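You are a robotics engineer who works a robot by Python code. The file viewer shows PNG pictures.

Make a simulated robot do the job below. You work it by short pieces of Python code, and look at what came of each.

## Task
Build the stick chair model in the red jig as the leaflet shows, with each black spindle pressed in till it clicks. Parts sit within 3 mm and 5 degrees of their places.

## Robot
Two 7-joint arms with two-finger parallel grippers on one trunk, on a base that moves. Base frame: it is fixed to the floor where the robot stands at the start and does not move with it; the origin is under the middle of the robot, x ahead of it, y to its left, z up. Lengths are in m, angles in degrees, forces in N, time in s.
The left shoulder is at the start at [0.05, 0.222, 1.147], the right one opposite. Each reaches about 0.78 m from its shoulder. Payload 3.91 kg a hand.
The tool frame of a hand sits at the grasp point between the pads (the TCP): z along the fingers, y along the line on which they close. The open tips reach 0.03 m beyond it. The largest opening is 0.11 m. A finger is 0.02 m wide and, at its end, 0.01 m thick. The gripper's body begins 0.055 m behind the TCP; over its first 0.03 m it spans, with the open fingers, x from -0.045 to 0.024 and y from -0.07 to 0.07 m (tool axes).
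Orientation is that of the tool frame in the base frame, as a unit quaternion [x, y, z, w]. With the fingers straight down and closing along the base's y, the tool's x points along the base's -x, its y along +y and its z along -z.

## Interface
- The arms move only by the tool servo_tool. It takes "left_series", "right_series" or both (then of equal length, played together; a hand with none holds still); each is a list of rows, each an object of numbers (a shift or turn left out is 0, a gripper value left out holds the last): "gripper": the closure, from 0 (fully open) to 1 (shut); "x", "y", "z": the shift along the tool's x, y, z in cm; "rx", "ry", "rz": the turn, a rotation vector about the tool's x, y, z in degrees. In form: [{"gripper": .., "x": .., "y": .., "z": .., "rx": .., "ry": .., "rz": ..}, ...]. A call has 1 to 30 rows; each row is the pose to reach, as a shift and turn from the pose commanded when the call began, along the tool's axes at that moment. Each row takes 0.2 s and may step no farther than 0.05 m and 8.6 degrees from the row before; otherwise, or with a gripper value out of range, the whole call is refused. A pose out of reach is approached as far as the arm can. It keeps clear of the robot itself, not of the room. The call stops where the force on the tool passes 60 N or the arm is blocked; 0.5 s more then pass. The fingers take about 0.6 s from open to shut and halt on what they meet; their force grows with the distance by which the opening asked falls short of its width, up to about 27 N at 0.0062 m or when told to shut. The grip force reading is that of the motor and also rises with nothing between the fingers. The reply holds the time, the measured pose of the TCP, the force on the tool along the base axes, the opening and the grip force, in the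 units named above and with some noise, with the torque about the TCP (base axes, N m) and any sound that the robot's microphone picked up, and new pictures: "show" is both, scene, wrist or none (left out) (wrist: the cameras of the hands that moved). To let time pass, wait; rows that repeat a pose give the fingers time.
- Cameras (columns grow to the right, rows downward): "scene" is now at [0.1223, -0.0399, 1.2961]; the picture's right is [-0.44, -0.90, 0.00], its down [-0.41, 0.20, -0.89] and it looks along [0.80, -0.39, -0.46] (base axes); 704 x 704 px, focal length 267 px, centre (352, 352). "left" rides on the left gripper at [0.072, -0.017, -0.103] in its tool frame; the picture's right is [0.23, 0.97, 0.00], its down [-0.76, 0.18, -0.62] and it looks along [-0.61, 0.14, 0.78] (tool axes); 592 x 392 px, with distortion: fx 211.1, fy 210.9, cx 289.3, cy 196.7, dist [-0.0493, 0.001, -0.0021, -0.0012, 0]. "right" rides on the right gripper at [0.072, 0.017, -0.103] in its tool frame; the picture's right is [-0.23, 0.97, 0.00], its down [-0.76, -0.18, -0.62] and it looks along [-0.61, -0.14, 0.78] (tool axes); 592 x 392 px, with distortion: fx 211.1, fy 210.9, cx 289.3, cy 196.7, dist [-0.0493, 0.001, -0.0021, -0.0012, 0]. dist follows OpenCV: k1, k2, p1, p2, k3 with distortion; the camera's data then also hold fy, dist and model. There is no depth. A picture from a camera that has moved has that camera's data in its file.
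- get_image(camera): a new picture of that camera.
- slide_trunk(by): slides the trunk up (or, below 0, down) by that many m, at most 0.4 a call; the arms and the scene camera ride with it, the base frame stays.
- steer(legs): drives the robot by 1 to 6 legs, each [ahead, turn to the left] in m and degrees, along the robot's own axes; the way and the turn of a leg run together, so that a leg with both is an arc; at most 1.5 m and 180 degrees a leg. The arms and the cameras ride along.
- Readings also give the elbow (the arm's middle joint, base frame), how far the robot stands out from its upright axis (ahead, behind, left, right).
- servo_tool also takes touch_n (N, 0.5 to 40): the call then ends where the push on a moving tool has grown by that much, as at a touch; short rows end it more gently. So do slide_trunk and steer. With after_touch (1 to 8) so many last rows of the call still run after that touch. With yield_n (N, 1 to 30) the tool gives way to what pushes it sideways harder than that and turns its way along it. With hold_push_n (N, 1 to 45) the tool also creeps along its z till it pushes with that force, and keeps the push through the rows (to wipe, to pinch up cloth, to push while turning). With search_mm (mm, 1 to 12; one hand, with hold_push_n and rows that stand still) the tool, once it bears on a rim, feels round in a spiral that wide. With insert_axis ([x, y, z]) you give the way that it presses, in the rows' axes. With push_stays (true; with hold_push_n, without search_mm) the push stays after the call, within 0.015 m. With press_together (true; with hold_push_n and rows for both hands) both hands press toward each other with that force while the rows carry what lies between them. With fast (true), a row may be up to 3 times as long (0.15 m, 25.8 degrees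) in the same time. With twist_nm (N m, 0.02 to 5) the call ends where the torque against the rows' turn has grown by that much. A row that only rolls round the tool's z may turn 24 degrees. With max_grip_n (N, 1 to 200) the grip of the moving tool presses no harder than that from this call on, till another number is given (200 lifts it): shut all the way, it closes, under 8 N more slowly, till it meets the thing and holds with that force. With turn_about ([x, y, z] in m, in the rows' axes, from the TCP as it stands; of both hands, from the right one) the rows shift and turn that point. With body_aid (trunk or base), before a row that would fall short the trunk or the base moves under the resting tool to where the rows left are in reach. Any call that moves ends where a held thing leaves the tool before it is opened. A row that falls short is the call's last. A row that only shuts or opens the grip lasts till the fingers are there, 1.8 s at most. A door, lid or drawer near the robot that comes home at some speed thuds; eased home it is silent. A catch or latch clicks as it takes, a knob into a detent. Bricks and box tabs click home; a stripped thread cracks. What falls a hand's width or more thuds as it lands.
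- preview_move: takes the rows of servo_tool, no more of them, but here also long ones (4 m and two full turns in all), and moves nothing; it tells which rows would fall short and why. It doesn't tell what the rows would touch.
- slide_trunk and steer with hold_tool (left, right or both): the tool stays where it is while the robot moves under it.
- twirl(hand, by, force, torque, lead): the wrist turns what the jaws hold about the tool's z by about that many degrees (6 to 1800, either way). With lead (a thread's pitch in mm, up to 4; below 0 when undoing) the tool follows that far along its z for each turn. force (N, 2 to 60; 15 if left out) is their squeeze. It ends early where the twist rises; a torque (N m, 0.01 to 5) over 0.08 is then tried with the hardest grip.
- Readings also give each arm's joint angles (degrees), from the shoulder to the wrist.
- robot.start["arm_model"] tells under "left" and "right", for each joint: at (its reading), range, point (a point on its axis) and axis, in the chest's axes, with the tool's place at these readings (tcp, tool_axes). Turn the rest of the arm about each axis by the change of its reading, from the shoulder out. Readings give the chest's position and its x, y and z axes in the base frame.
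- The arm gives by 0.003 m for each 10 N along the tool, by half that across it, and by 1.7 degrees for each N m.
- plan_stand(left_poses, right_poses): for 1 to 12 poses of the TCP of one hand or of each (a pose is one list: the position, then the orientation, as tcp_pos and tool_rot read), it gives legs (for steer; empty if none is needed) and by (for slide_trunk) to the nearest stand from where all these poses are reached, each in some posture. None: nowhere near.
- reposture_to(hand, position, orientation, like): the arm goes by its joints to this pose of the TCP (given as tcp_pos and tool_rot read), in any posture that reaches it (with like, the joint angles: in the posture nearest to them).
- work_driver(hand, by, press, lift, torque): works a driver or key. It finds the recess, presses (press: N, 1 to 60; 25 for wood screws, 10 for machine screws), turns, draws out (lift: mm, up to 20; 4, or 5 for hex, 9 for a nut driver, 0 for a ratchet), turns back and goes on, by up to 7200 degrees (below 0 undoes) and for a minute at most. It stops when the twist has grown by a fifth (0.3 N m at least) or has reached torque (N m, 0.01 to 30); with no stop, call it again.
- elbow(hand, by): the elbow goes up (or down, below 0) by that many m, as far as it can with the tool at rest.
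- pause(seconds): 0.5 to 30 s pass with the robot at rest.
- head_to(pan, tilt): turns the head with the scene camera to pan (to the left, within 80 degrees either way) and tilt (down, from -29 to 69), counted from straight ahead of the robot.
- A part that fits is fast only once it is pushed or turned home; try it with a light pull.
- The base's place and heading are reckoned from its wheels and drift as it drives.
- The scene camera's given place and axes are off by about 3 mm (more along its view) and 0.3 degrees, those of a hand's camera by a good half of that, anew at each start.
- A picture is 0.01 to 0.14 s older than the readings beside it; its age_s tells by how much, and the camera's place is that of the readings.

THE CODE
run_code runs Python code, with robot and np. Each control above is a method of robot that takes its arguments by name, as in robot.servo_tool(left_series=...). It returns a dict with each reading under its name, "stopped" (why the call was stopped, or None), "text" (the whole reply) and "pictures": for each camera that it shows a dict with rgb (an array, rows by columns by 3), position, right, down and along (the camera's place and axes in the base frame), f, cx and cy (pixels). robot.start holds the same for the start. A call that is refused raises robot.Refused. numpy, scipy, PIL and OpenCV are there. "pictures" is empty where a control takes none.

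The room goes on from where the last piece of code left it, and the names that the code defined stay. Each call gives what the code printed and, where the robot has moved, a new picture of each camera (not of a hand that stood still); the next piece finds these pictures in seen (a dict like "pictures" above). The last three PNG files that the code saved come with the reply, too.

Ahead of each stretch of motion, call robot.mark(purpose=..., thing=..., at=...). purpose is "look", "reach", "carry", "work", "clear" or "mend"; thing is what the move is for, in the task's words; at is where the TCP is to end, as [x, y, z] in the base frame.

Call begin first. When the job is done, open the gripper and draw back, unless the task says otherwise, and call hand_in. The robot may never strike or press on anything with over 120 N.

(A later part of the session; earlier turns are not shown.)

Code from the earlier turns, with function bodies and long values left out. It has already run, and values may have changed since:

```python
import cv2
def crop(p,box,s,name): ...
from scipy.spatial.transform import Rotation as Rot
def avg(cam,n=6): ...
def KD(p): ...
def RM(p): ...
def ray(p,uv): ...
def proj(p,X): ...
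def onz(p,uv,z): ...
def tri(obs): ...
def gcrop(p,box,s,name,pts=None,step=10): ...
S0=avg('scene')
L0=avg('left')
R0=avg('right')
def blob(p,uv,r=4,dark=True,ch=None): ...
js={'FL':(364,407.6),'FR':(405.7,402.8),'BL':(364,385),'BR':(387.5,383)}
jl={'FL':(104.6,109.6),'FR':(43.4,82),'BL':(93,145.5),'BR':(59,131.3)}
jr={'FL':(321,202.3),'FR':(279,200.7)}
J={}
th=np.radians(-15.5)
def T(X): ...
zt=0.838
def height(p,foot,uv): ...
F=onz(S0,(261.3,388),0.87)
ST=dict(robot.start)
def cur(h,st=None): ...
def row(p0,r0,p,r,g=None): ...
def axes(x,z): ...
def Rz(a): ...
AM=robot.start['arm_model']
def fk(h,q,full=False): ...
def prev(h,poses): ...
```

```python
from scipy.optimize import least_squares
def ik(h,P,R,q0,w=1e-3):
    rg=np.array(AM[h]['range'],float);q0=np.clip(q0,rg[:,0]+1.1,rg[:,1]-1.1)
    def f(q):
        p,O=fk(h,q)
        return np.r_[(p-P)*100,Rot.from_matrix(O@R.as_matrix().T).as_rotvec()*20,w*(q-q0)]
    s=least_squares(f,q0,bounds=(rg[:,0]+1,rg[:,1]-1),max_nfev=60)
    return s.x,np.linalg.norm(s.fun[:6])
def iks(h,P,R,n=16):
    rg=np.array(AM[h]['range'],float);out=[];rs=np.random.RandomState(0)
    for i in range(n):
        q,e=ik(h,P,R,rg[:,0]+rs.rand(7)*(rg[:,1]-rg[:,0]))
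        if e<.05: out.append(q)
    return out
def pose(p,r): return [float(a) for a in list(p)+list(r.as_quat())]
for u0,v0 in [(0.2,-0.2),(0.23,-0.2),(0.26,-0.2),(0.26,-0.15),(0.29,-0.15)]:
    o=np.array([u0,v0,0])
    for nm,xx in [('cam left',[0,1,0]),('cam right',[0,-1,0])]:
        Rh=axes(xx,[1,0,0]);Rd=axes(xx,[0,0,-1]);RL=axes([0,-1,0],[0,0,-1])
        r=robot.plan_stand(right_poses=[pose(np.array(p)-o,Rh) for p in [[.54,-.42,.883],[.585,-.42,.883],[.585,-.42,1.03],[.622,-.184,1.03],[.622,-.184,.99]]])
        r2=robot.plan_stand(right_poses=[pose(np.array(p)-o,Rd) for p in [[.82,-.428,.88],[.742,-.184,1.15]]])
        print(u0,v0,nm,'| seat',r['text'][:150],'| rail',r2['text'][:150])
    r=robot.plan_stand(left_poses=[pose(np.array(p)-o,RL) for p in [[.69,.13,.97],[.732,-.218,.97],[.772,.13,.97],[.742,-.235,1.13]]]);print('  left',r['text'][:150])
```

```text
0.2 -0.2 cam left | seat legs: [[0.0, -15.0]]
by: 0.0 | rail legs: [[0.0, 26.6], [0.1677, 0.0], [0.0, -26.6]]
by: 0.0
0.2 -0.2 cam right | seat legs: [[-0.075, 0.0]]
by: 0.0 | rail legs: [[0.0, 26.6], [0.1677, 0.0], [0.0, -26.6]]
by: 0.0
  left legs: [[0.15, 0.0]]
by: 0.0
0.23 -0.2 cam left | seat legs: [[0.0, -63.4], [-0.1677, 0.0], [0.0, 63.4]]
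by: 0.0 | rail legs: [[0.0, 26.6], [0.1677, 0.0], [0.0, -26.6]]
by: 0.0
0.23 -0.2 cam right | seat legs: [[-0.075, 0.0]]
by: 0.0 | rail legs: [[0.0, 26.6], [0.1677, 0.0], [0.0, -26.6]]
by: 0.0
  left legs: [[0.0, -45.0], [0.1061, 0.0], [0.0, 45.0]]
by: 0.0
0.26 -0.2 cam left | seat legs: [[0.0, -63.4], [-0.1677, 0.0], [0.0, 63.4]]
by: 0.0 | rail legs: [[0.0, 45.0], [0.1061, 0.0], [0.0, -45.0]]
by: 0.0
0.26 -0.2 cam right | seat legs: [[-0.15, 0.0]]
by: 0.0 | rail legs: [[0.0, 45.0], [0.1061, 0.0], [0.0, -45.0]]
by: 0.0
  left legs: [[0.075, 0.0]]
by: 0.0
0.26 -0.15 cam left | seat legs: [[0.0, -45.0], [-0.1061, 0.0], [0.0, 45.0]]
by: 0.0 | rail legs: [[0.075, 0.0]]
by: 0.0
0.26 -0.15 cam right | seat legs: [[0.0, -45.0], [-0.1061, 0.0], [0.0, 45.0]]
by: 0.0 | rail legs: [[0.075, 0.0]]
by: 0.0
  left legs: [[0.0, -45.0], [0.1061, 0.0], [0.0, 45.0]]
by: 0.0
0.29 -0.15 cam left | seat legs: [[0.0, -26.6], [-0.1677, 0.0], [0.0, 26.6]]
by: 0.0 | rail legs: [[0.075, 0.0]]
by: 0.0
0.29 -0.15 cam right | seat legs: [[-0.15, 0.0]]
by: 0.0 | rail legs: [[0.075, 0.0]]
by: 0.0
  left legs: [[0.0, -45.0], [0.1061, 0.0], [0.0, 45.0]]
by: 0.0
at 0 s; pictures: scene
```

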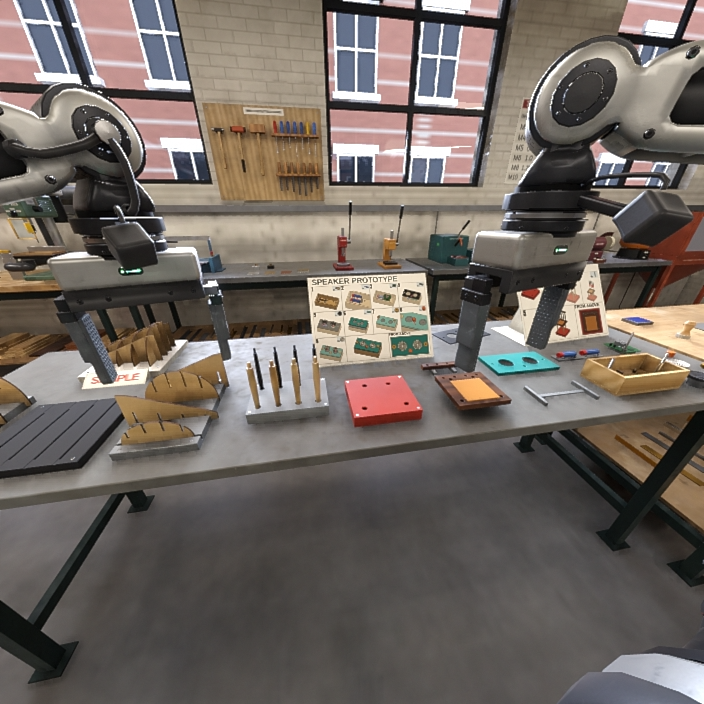

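```python
for u0,v0 in [(0.17,-0.19),(0.2,-0.19)]:
    o=np.array([u0,v0,0])
    for nm,xx in [('cam left',[0,1,0]),('cam right',[0,-1,0])]:
        Rh=axes(xx,[1,0,0])
        for p in [[.54,-.42,.883],[.585,-.42,.883],[.6,-.42,1.03],[.622,-.184,1.03],[.622,-.184,.99]]:
            r=robot.plan_stand(right_poses=[pose(np.array(p)-o,Rh)])
            s=iks('right',np.array(p)-o-[0,0,1.147],Rh,6)
            print(u0,nm,p,r['text'].replace('\n',' '))
            for q in s[:4]: print('      ',np.round(q),np.round(fk('right',q,True)[2][3],2))
```

```text
0.17 cam left [0.54, -0.42, 0.883] legs: [] by: 0.0
       [ -36.   -0.    2.  128. -139.    2. -130.] [-0.11 -0.22 -0.25]
       [  15.   63.  -77.  128.  -68.  -74. -158.] [ 0.09 -0.48 -0.15]
       [-36.  -7.   5. 128.  76.  -8.  12.] [-0.11 -0.19 -0.25]
0.17 cam left [0.585, -0.42, 0.883] legs: [] by: 0.0
       [ -26.   -3.    3.  122. -148.    8. -123.] [-0.06 -0.21 -0.28]
       [-24.  22. -12. 123. -67. -21. 171.] [-0.05 -0.33 -0.26]
       [  18.   60.  -72.  123.  -63.  -68. -159.] [ 0.11 -0.47 -0.16]
       [-24. -16.  11. 123.  65. -19.  16.] [-0.05 -0.14 -0.27]
0.17 cam left [0.6, -0.42, 1.03] legs: [] by: 0.0
0.17 cam left [0.622, -0.184, 1.03] legs: [[0.0, -15.0]] by: 0.0
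       [ 108.   -3. -129.  119. -163.  108.   46.] [ 0.34 -0.19  0.08]
       [  56.   15.  -86.  119.  -33. -100.  169.] [ 0.29 -0.28 -0.16]
       [  78.   13. -104.  119.  -16. -109. -171.] [ 0.34 -0.27 -0.07]
       [  1. -15. -42. 119. -61. -50. 125.] [ 0.07 -0.13 -0.28]
0.17 cam left [0.622, -0.184, 0.99] legs: [] by: -0.2
       [ 49.  15. -86. 115. -40. -95. 171.] [ 0.27 -0.28 -0.19]
       [  70.   13. -105.  115.  -24. -106. -171.] [ 0.32 -0.27 -0.11]
       [  2.  -8. -45. 115. -65. -51. 137.] [ 0.07 -0.17 -0.29]
0.17 cam right [0.54, -0.42, 0.883] legs: [] by: 0.0
       [ -35.  -10.    7.  128. -101.   12.    7.] [-0.1  -0.17 -0.25]
       [  43.   62. -109.  128.  -63.  -86.   27.] [ 0.15 -0.48 -0.12]
       [-36.   9.  -3. 128. 104.   8. 171.] [-0.11 -0.27 -0.25]
       [   7.   62.  -68.  128.  111.   70. -160.] [ 0.08 -0.48 -0.15]
0.17 cam right [0.585, -0.42, 0.883] legs: [] by: 0.0
       [ -23.  -20.   14.  122. -112.   22.   11.] [-0.04 -0.13 -0.27]
       [  50.   60. -109.  123.  -56.  -82.   29.] [ 0.17 -0.47 -0.11]
       [-24.  22. -12. 123. 113.  21. 171.] [-0.05 -0.33 -0.26]
       [   3.   56.  -54.  123.  115.   60. -164.] [ 0.07 -0.46 -0.18]
0.17 cam right [0.6, -0.42, 1.03] legs: [] by: 0.0
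0.17 cam right [0.622, -0.184, 1.03] legs: [] by: 0.0
       [ 17.  -1. -53. 119. 125.  69. 138.] [ 0.15 -0.2  -0.28]
       [ -5. -22. -38. 119. -62. -42. -61.] [ 0.04 -0.1  -0.27]
       [ 33.   9. -66. 119. -48. -84. -30.] [ 0.22 -0.25 -0.25]
0.17 cam right [0.622, -0.184, 0.99] legs: [] by: 0.0
       [  69.   13. -104.  115.  -24. -106.    8.] [ 0.32 -0.27 -0.11]
       [ 11.  -0. -52. 115. 119.  62. 144.] [ 0.12 -0.21 -0.29]
       [-10. -22. -35. 115. -68. -34. -54.] [ 0.02 -0.1  -0.27]
       [ 25.   9. -64. 115. -54. -76. -26.] [ 0.18 -0.25 -0.27]
0.2 cam left [0.54, -0.42, 0.883] legs: [] by: 0.0
       [ -43.    4.   -0.  130. -131.   -4. -136.] [-0.14 -0.24 -0.23]
       [  12.   65.  -80.  130.  -72.  -78. -158.] [ 0.08 -0.48 -0.14]
       [-42. -10.   7. 130.  99. -12. -12.] [-0.13 -0.17 -0.23]
0.2 cam left [0.585, -0.42, 0.883] legs: [] by: 0.0
       [ -33.   -1.    2.  126. -142.    4. -127.] [-0.09 -0.22 -0.26]
       [  16.   62.  -75.  126.  -66.  -72. -159.] [ 0.1  -0.48 -0.15]
       [-32. -11.   8. 126.  71. -13.  14.] [-0.09 -0.17 -0.26]
0.2 cam left [0.6, -0.42, 1.03] legs: [[-0.075, 0.0]] by: 0.0
0.2 cam left [0.622, -0.184, 1.03] legs: [[0.0, -15.0]] by: 0.0
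       [  54.   13.  -87.  123.  -37. -104.  166.] [ 0.29 -0.27 -0.17]
       [  3.  -8. -50. 123. -63. -60. 130.] [ 0.08 -0.17 -0.29]
0.2 cam left [0.622, -0.184, 0.99] legs: [] by: -0.2
       [ 46.  15. -87. 119. -44. -99. 168.] [ 0.26 -0.28 -0.2 ]
       [  70.   11. -108.  119.  -24. -113. -171.] [ 0.33 -0.26 -0.11]
       [  3.  -3. -52. 119. -67. -59. 141.] [ 0.08 -0.19 -0.3 ]
0.2 cam right [0.54, -0.42, 0.883] legs: [] by: 0.0
       [-43.  -1.   2. 130. -44.   3. -45.] [-0.14 -0.22 -0.23]
       [  38.   64. -109.  130.  -68.  -89.   26.] [ 0.14 -0.48 -0.12]
       [-42.  -3.   4. 130. 114.  -5. 155.] [-0.14 -0.21 -0.23]
       [   4.   64.  -71.  130.  106.   74. -159.] [ 0.07 -0.48 -0.15]
0.2 cam right [0.585, -0.42, 0.883] legs: [] by: 0.0
       [ -31.  -15.   10.  126. -106.   17.    9.] [-0.08 -0.15 -0.26]
       [  46.   62. -109.  126.  -61.  -85.   28.] [ 0.16 -0.47 -0.12]
       [-32.  15.  -6. 126. 108.  14. 171.] [-0.09 -0.3  -0.26]
       [   2.   59.  -59.  126.  111.   65. -162.] [ 0.07 -0.47 -0.17]
0.2 cam right [0.6, -0.42, 1.03] legs: [[-0.075, 0.0]] by: 0.0
0.2 cam right [0.622, -0.184, 1.03] legs: [] by: 0.0
       [ 10.  -3. -54. 123. 120.  68. 135.] [ 0.11 -0.19 -0.29]
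       [-12. -22. -42. 123. -66. -41. -61.] [ 0.01 -0.1  -0.27]
       [ 25.   6. -65. 123. -54. -83. -35.] [ 0.18 -0.24 -0.27]
0.2 cam right [0.622, -0.184, 0.99] legs: [] by: 0.0
       [  60.   14.  -99.  119.  -34. -108.   -1.] [ 0.3  -0.27 -0.15]
       [  7.   1. -55. 119. 115.  64. 143.] [ 0.1  -0.21 -0.29]
       [-10. -14. -43. 119. -71. -43. -47.] [ 0.02 -0.14 -0.28]
       [ 22.   9. -67. 119. -58. -79. -28.] [ 0.17 -0.25 -0.27]
at 0 s; pictures: scene
```

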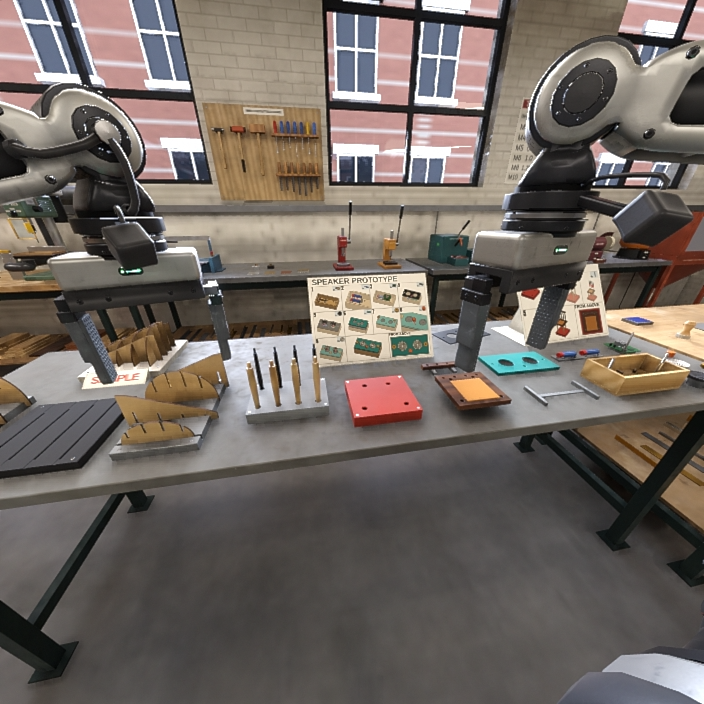

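```python
LOG=[]
def upd(r,pr=True):
    global ST
    ST.update({k:v for k,v in r.items() if k!='pictures'}); LOG.append({k:v for k,v in r.items() if k!='pictures'})
    if pr: print(r['text'])
    return r
tgt=Rz(-15.5).apply([0.21,-0.20,0]); a=np.degrees(np.arctan2(tgt[1],tgt[0])); d=np.linalg.norm(tgt)
print(tgt,a,d)
robot.mark(purpose='reach',thing='stand before the red jig',at=[float(x) for x in tgt+Rz(-15.5).apply(ST['left_tcp_pos'])])
r=upd(robot.steer(legs=[[0,float(a)],[float(d),0]]))
S1=avg('scene',8)
print({a:b for a,b in S1.items() if a!='rgb'})
c=proj(S1,Rz(-15.5).apply([0.98,-1.06,0.97]))[0];print(c)
gcrop(S1,(int(c[0]-60),int(c[1]-55),int(c[0]+60),int(c[1]+55)),9,'a.png')
```

```text
[ 0.1489 -0.2488  0.    ] -59.10281897270363 0.29
time_s: 4.7
left_tcp_pos: [0.4262, -0.6318, 1.1607]
left_tool_rot: [0.49, 0.872, 0.001, 0.001]
left_ft_force: [0.3, 1.4, 0.8]
left_moment: [-0.05, 0.0, 0.0]
left_finger_gap: 0.1102
left_grip_force: 0.1
left_joint angles: [113.1, 12.8, -85.2, 70.6, -71.4, 106.3, -118.5]
left_elbow: [0.5492, -0.3845, 1.2634]
right_tcp_pos: [0.0363, -0.6617, 1.1788]
right_tool_rot: [0.491, 0.871, 0.0, 0.0]
right_ft_force: [-0.4, -0.4, 1.1]
right_moment: [-0.04, -0.01, 0.0]
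right_finger_gap: 0.1099
right_grip_force: 0.0
right_joint angles: [5.1, 122.9, 24.4, 117.1, 133.0, -97.7, 36.0]
right_elbow: [-0.2199, -0.5398, 1.3164]
trunk travel left (down, up): [-0.389, 0.094]
robot x, y, heading: [0.1493, -0.2509, -58.7]
stands out: [0.513, 0.293, 0.333, 0.542]
chest position: [0.1533, -0.2506, 1.1459]
chest axes: [[0.5178, -0.8555, 0.0009], [0.8555, 0.5178, 0.0], [-0.0005, 0.0008, 1.0]]
head pan, tilt: [-25.9, 27.3]
{'position': array([ 0.1822, -0.3758,  1.2963]), 'right': array([-0.9957, -0.0927, -0.0004]), 'down': array([-0.0421,  0.456 , -0.889 ]), 'along': array([ 0.0826, -0.8851, -0.4579]), 'f': 267.0, 'cx': 352.0, 'cy': 352.0, 'age_s': 0.022}
[246.3644 313.2727]
at 5 s; pictures: scene, right, left, a.png
```

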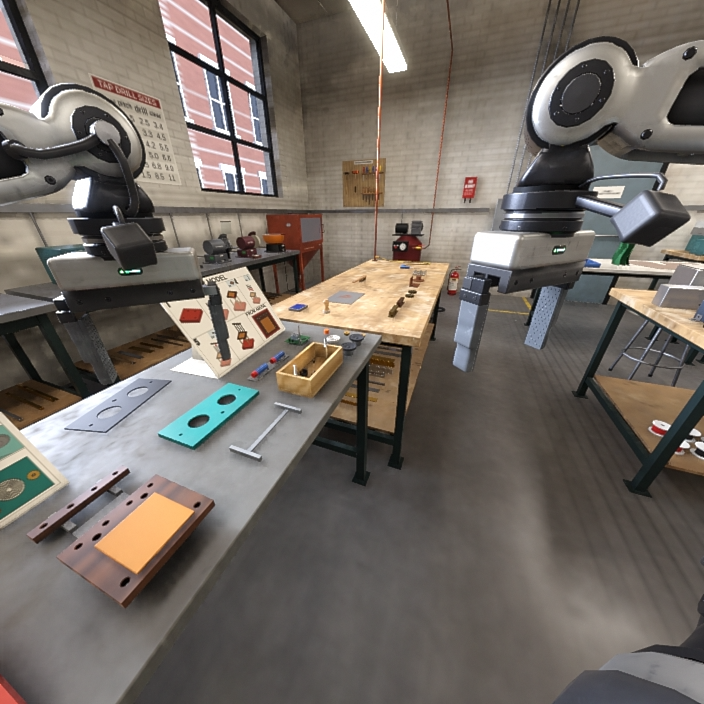

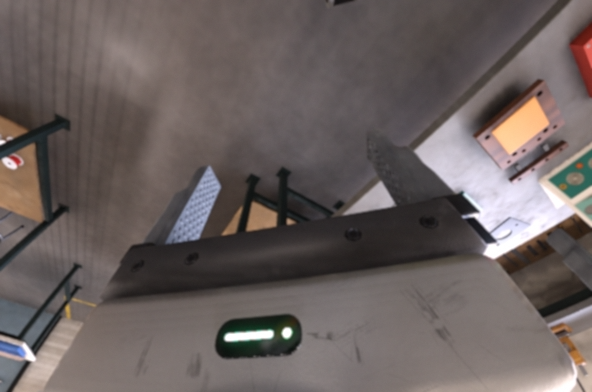

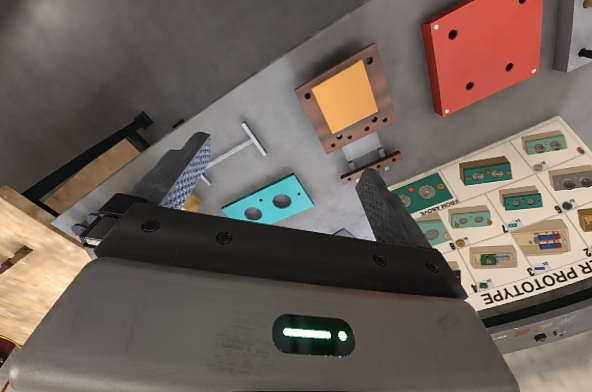

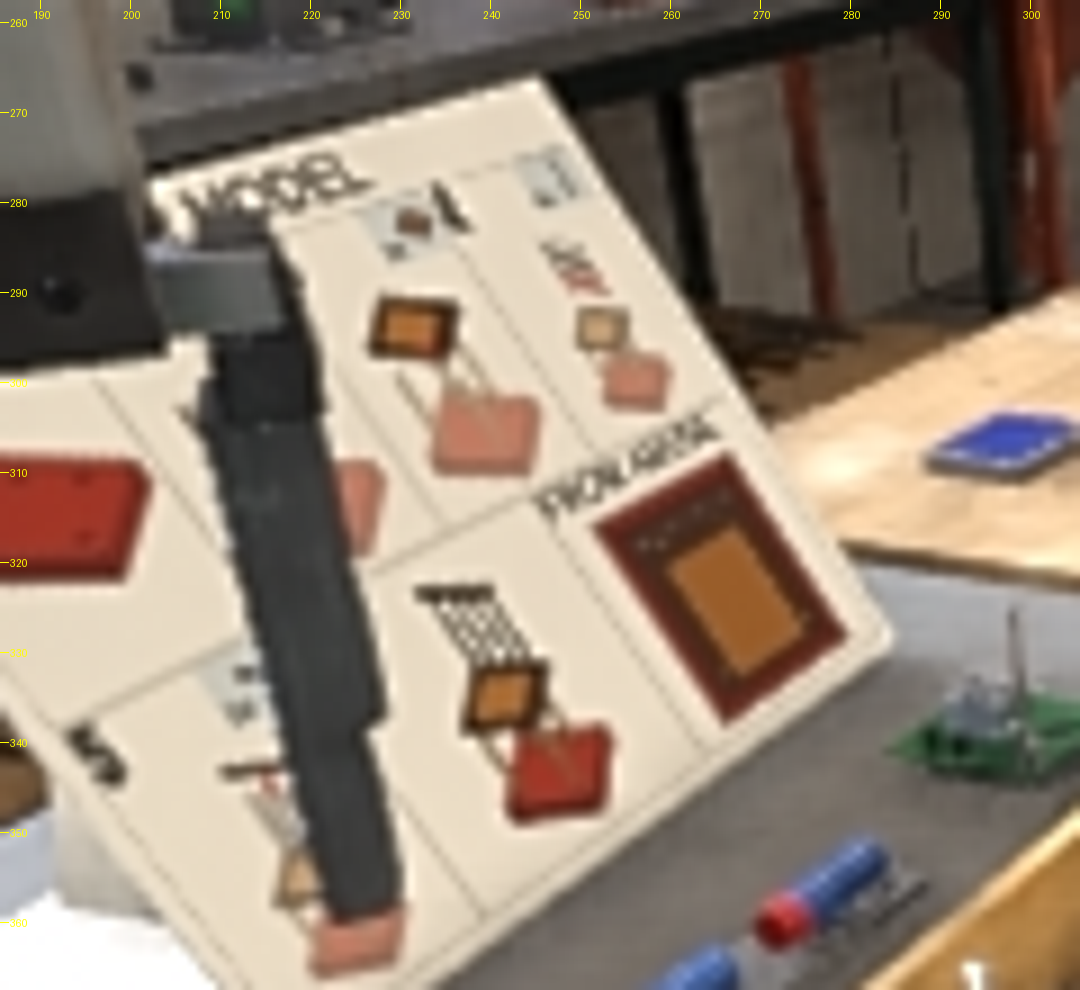

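```python
L1=avg('left');R1=avg('right');ST1=dict(ST)
r=upd(robot.steer(legs=[[0,43.2]]),False)
r=upd(robot.head_to(pan=0,tilt=35))
S2=avg('scene',8);L2=avg('left');R2=avg('right');ST2=dict(ST)
gcrop(S1,(15,455,225,615),5,'a.png')
gcrop(L1,(285,0,592,195),4,'b.png',step=20)
```

```text
time_s: 8.7
left_tcp_pos: [0.6145, -0.341, 1.1609]
left_tool_rot: [0.134, 0.991, 0.0, 0.0]
left_ft_force: [-0.2, 1.1, 0.1]
left_moment: [-0.03, -0.02, -0.03]
left_finger_gap: 0.1102
left_grip_force: 0.0
left_joint angles: [113.1, 12.8, -85.2, 70.7, -71.4, 106.3, -118.4]
left_elbow: [0.5351, -0.0767, 1.263]
right_tcp_pos: [0.3507, -0.6307, 1.1779]
right_tool_rot: [0.136, 0.991, -0.001, 0.0]
right_ft_force: [0.3, -0.4, -0.5]
right_moment: [-0.03, 0.01, -0.01]
right_finger_gap: 0.1099
right_grip_force: 0.1
right_joint angles: [5.1, 122.9, 24.4, 117.1, 133.0, -97.7, 36.0]
right_elbow: [0.0796, -0.7176, 1.3179]
trunk travel left (down, up): [-0.389, 0.094]
robot x, y, heading: [0.1496, -0.2542, -15.7]
stands out: [0.514, 0.293, 0.333, 0.542]
chest position: [0.1536, -0.2511, 1.1459]
chest axes: [[0.9639, -0.2662, 0.0], [0.2662, 0.9639, 0.0], [0.0, 0.0, 1.0]]
head pan, tilt: [0.0, 35.0]
at 9 s; pictures: scene, right, left, a.png, b.png
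```

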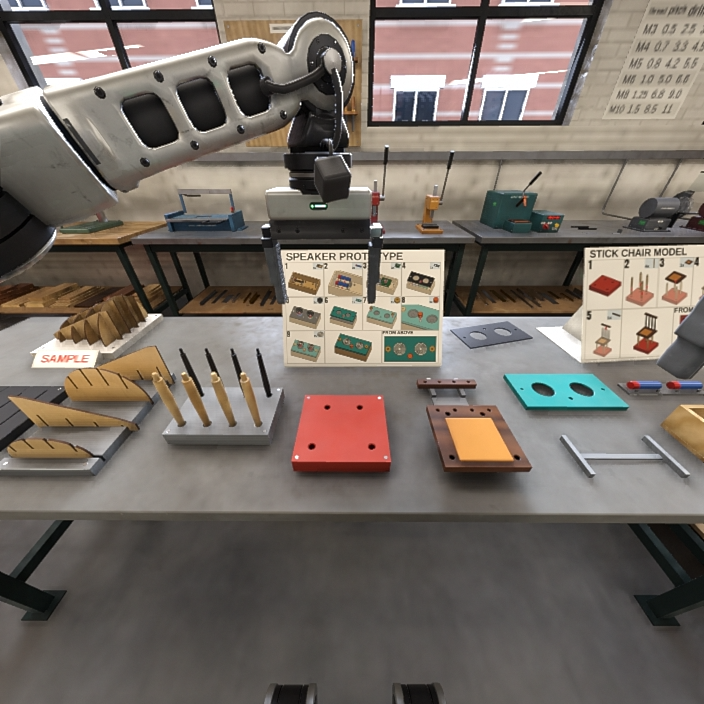

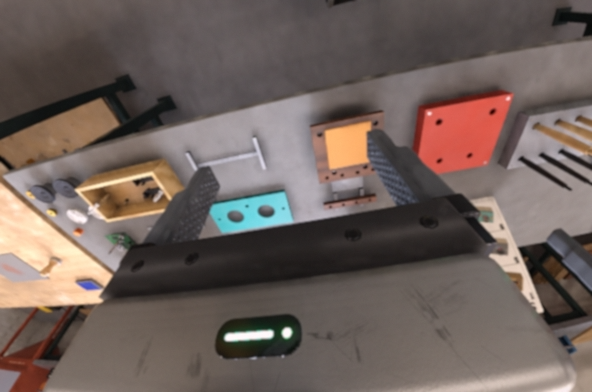

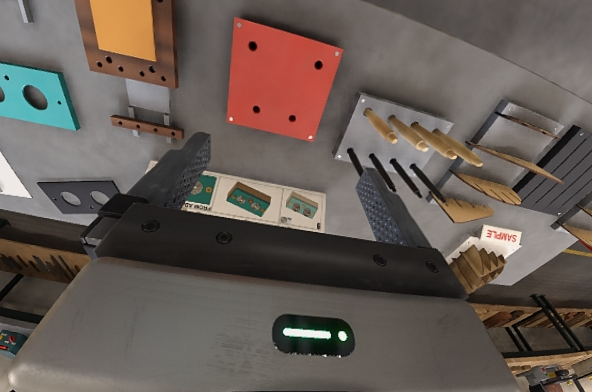

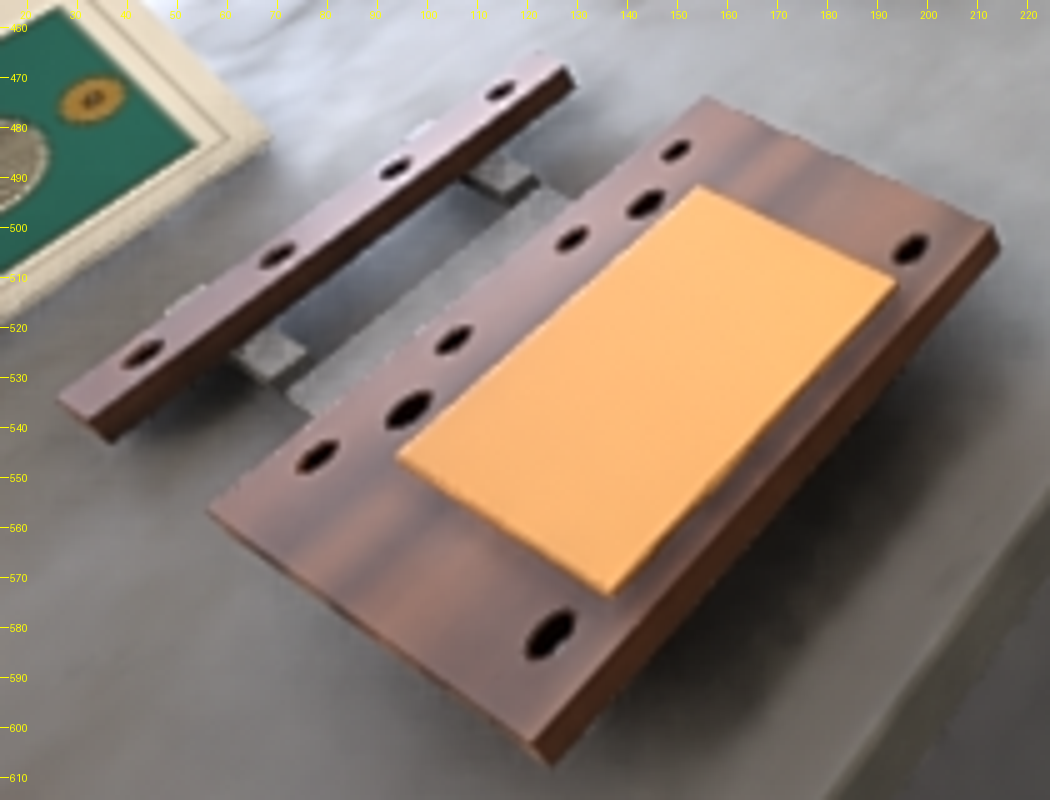

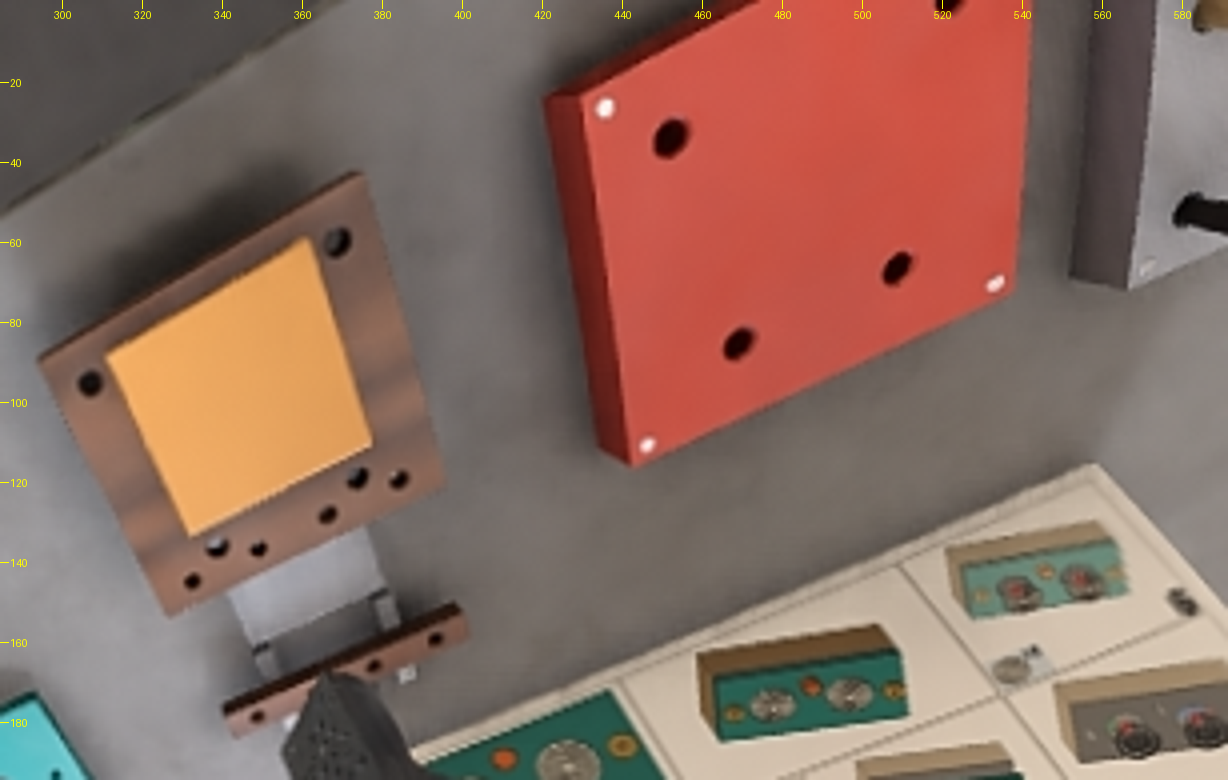

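```python
RW=Rz(-15.5)
def B(p): return RW.apply(np.array(p,float))
def W(p): return RW.inv().apply(np.array(p,float))
for i in range(3):
    p=robot.get_image(camera='left')['pictures']['left'];print(p['position'],p['along'])
PT={'jFL':[.638,-.1295,.868],'jFR':[.6374,-.238,.868],'jBL':[.732,-.1494,.868],'jBR':[.732,-.2184,.868]}
for k,uv in zip(['dFL','dFR','dBL','dBR'],[(297,457),(385.5,457.5),(308.5,398),(381,398)]): PT[k]=W(onz(S2,uv,.869))
for k,v in zip(['sFL','sFR','sBL','sBR','s1','s2','s3','s4'],[[.6017,-.3667],[.6009,-.4734],[.6964,-.3873],[.6961,-.4552],[.7072,-.3712],[.7064,-.4043],[.7056,-.4384],[.7059,-.4724]]): PT[k]=v+[.889]
for i in range(4): PT['r%d'%(i+1)]=[.821,-.3774-.034*i,.865]
PT={k:np.array(v,float) for k,v in PT.items()}
def show(p,box,s,name,keys=None,step=10):
    gcrop(p,box,s,name,pts=proj(p,B([PT[k] for k in (keys or PT)])),step=step)
show(S2,(280,365,540,480),5,'a.png')
gcrop(S2,(145,340,295,450),8,'b.png')
show(L2,(70,0,490,215),3,'c.png',step=20)
```

```text
[ 0.5394 -0.3383  1.2642] [ 0.6229 -0.0259 -0.7818]
[ 0.5394 -0.3383  1.2642] [ 0.6229 -0.0259 -0.7818]
[ 0.5394 -0.3383  1.2642] [ 0.6229 -0.0259 -0.7818]
at 9 s; pictures: a.png, b.png, c.png
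```

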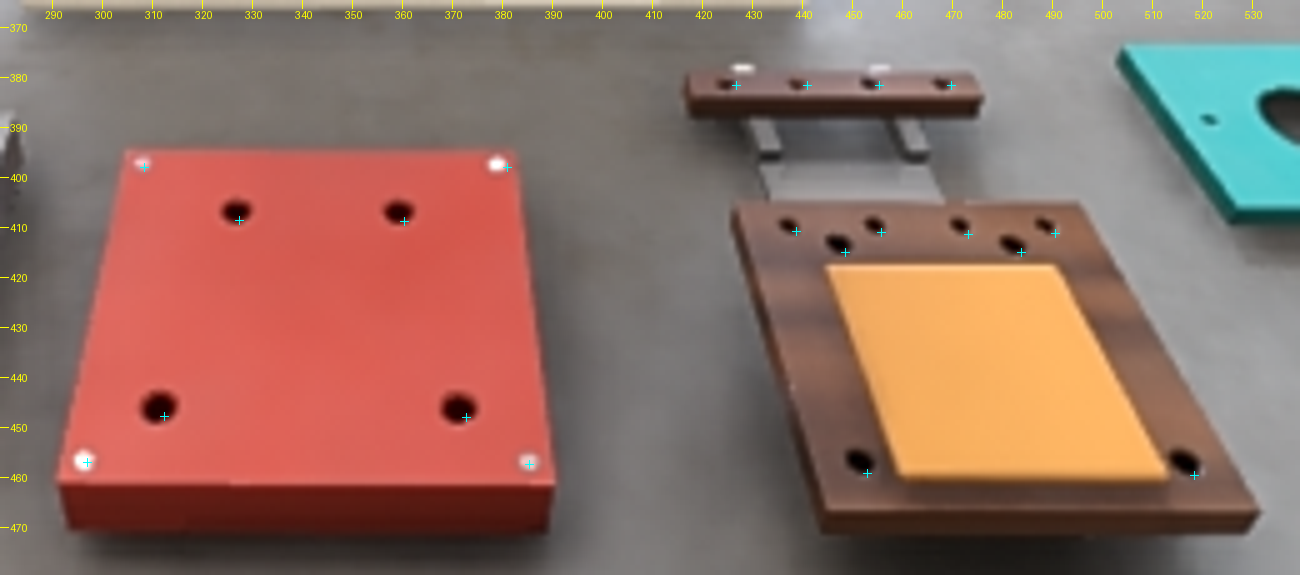

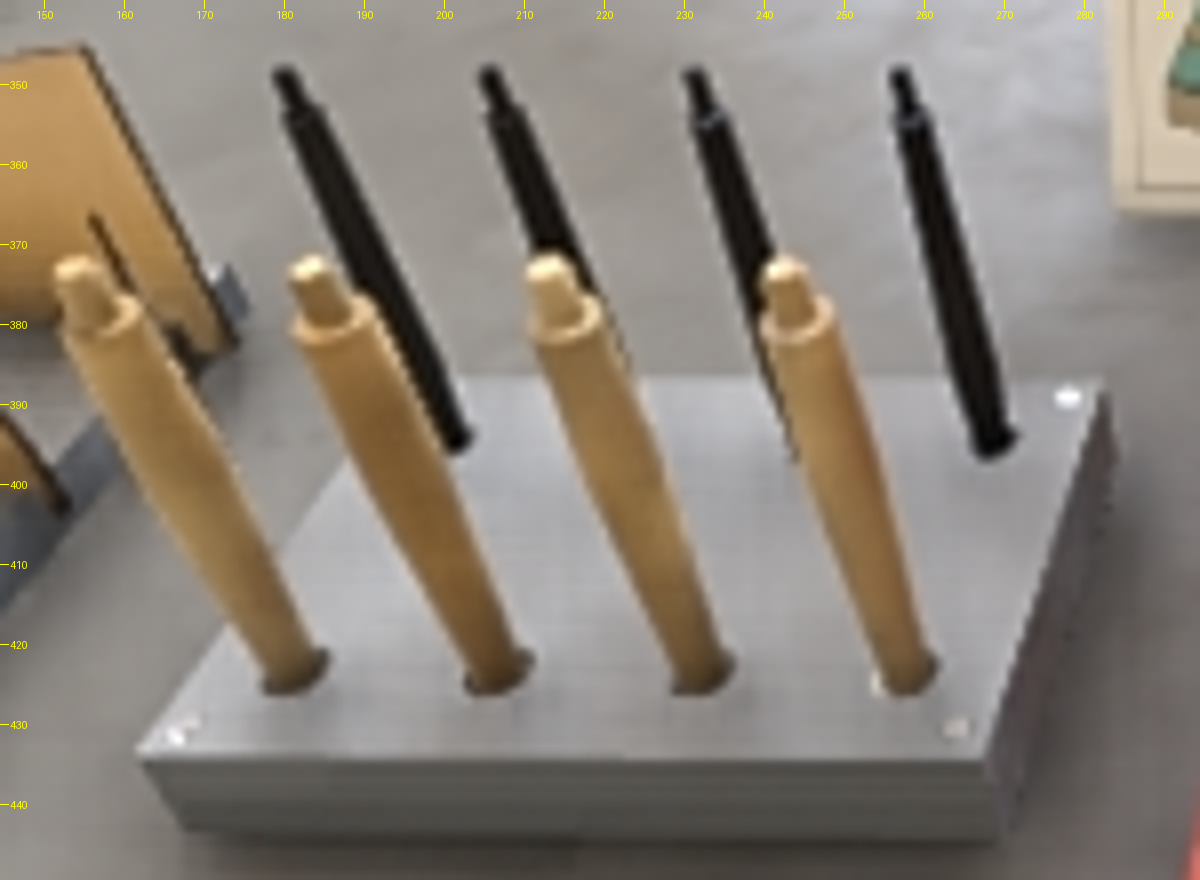

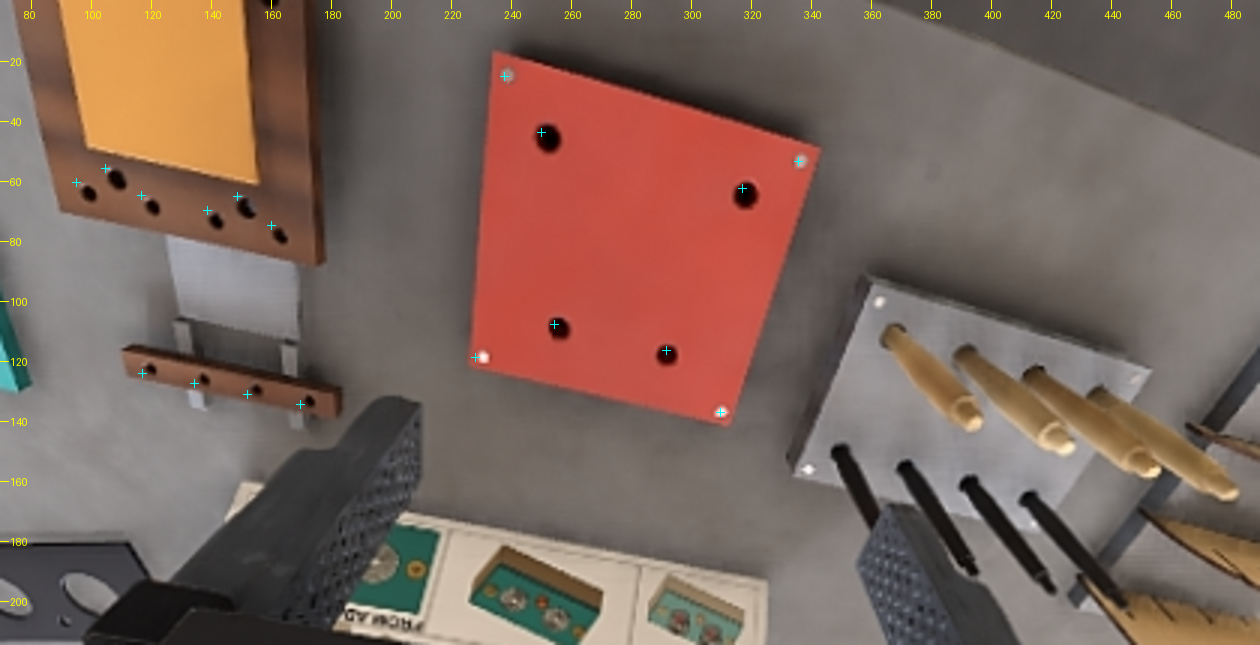

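```python
V={}  # name: (pic, cam, stand)
for n,p,c,s in [('S0',S0,'scene',0),('L0',L0,'left',0),('R0',R0,'right',0),('S1',S1,'scene',1),('L1',L1,'left',1),('R1',R1,'right',1),('S2',S2,'scene',2),('L2',L2,'left',2),('R2',R2,'right',2)]: V[n]=(p,c,s)
OB={}
def cen(p,uv,r,dark=True,ch=0,thr=.5):
    from scipy import ndimage as ni
    g=p['rgb'].astype(np.float32); g=g.mean(2) if ch is None else g[:,:,ch]
    if not dark:g=-g
    u,v=uv
    for it in range(2):
        R=int(np.ceil(r*(1.6 if it==0 else 1.5)+2));s=4
        xs=u+np.arange(-R*s,R*s+1)/s;ys=v+np.arange(-R*s,R*s+1)/s
        X,Y=np.meshgrid(xs,ys);w=cv2.remap(np.ascontiguousarray(g),X.astype(np.float32),Y.astype(np.float32),cv2.INTER_CUBIC,borderMode=cv2.BORDER_REPLICATE)
        dd=np.hypot(X-u,Y-v)
        ws=ni.gaussian_filter(w,s*r*.35)
        i=np.unravel_index(np.argmin(np.where(dd<(r+2.5 if it==0 else r),ws,1e9)),w.shape)
        d2=np.hypot(X-X[i],Y-Y[i])
        bg=np.median(w[(d2>r+.8)&(d2<r+2.2)])
        lab,_=ni.label(w<ws[i]+(bg-ws[i])*thr);m=(lab==lab[i])&(d2<1.6*r+1)
        u,v=X[m].mean(),Y[m].mean()
    return np.array([u,v])
RAD={'j':.006,'d':.0035,'s':.0042,'r':.0035}
def feat(vn,k,uv=None,pc=None):
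    p=V[vn][0];q=pc or p
    c=proj(q,B(PT[k]))[0];rad=RAD[k[0]]
    r=np.sqrt(abs(np.linalg.det(proj(q,B([PT[k]+[rad,0,0],PT[k]+[0,rad,0]]))-c)))
    OB[vn,k]=cen(p,c if uv is None else uv,r,dark=k[0]!='d',ch=1 if k[0]=='d' else 0)
jig=['jFL','jFR','jBL','jBR','dFL','dFR','dBL','dBR'];seat=['sFL','sFR','sBL','sBR','s1','s2','s3','s4'];rail=['r1','r2','r3','r4']
for k in jig+seat+rail: feat('S2',k,proj(S2,B(PT[k]))[0]+[-1,-1])
for k in jig: feat('L2',k,proj(L2,B(PT[k]))[0]+[1,1])
for k in seat[2:]: feat('L2',k,proj(L2,B(PT[k]))[0]+[3,3.5])
for k in rail: feat('L2',k,proj(L2,B(PT[k]))[0]+[3,-1])
for k in jig+seat[2:]+rail:
    X,e=tri([(S2,OB['S2',k]),(L2,OB['L2',k])]);PT[k]=W(X);print(k,PT[k],e)
for k in seat[:2]: PT[k]=W(onz(S2,OB['S2',k],PT['sBL'][2]))
show(S1,(15,455,225,615),5,'a.png');show(L1,(285,0,592,195),4,'b.png',step=20);show(R2,(300,80,592,220),4,'c.png',step=20)
```

```text
jFL [ 0.6405 -0.1273  0.8694] [array([ 0., -0.]), array([0., 0.])]
jFR [ 0.6389 -0.2346  0.8707] [array([-0.3,  0. ]), array([-0.4, -0. ])]
jBL [ 0.7332 -0.1484  0.872 ] [array([ 0.1, -0. ]), array([0.1, 0. ])]
jBR [ 0.7321 -0.2154  0.8729] [array([-0.2,  0. ]), array([-0.2, -0. ])]
dFL [ 0.6184 -0.104   0.8704] [array([-0.1, -0. ]), array([-0.1, -0. ])]
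dFR [ 0.6169 -0.2576  0.8719] [array([-0.4,  0.1]), array([-0.4, -0.1])]
dBL [ 0.7601 -0.1058  0.8738] [array([0.1, 0. ]), array([0.1, 0. ])]
dBR [ 0.7594 -0.2584  0.8738] [array([-0.2,  0. ]), array([-0.2,  0. ])]
sBL [ 0.7025 -0.3864  0.886 ] [array([-0.4,  0.2]), array([-0.6,  0. ])]
sBR [ 0.7014 -0.4535  0.8863] [array([-0.6,  0.3]), array([-1.,  0.])]
s1 [ 0.7127 -0.3695  0.8854] [array([-0.4,  0.2]), array([-0.6,  0. ])]
s2 [ 0.7122 -0.4032  0.8861] [array([-0.5,  0.2]), array([-0.7,  0. ])]
s3 [ 0.7116 -0.4365  0.8867] [array([-0.6,  0.3]), array([-0.9,  0. ])]
s4 [ 0.7113 -0.4701  0.887 ] [array([-0.6,  0.3]), array([-0.9,  0.1])]
r1 [ 0.8148 -0.3694  0.8702] [array([-0.4,  0.2]), array([-0.6,  0.1])]
r2 [ 0.8137 -0.4021  0.8715] [array([-0.3,  0.1]), array([-0.4,  0.1])]
r3 [ 0.8142 -0.4359  0.8712] [array([-0.5,  0.3]), array([-0.7,  0.1])]
r4 [ 0.8146 -0.4699  0.8708] [array([-0.5,  0.3]), array([-0.8,  0.1])]
at 9 s; pictures: a.png, b.png, c.png
```

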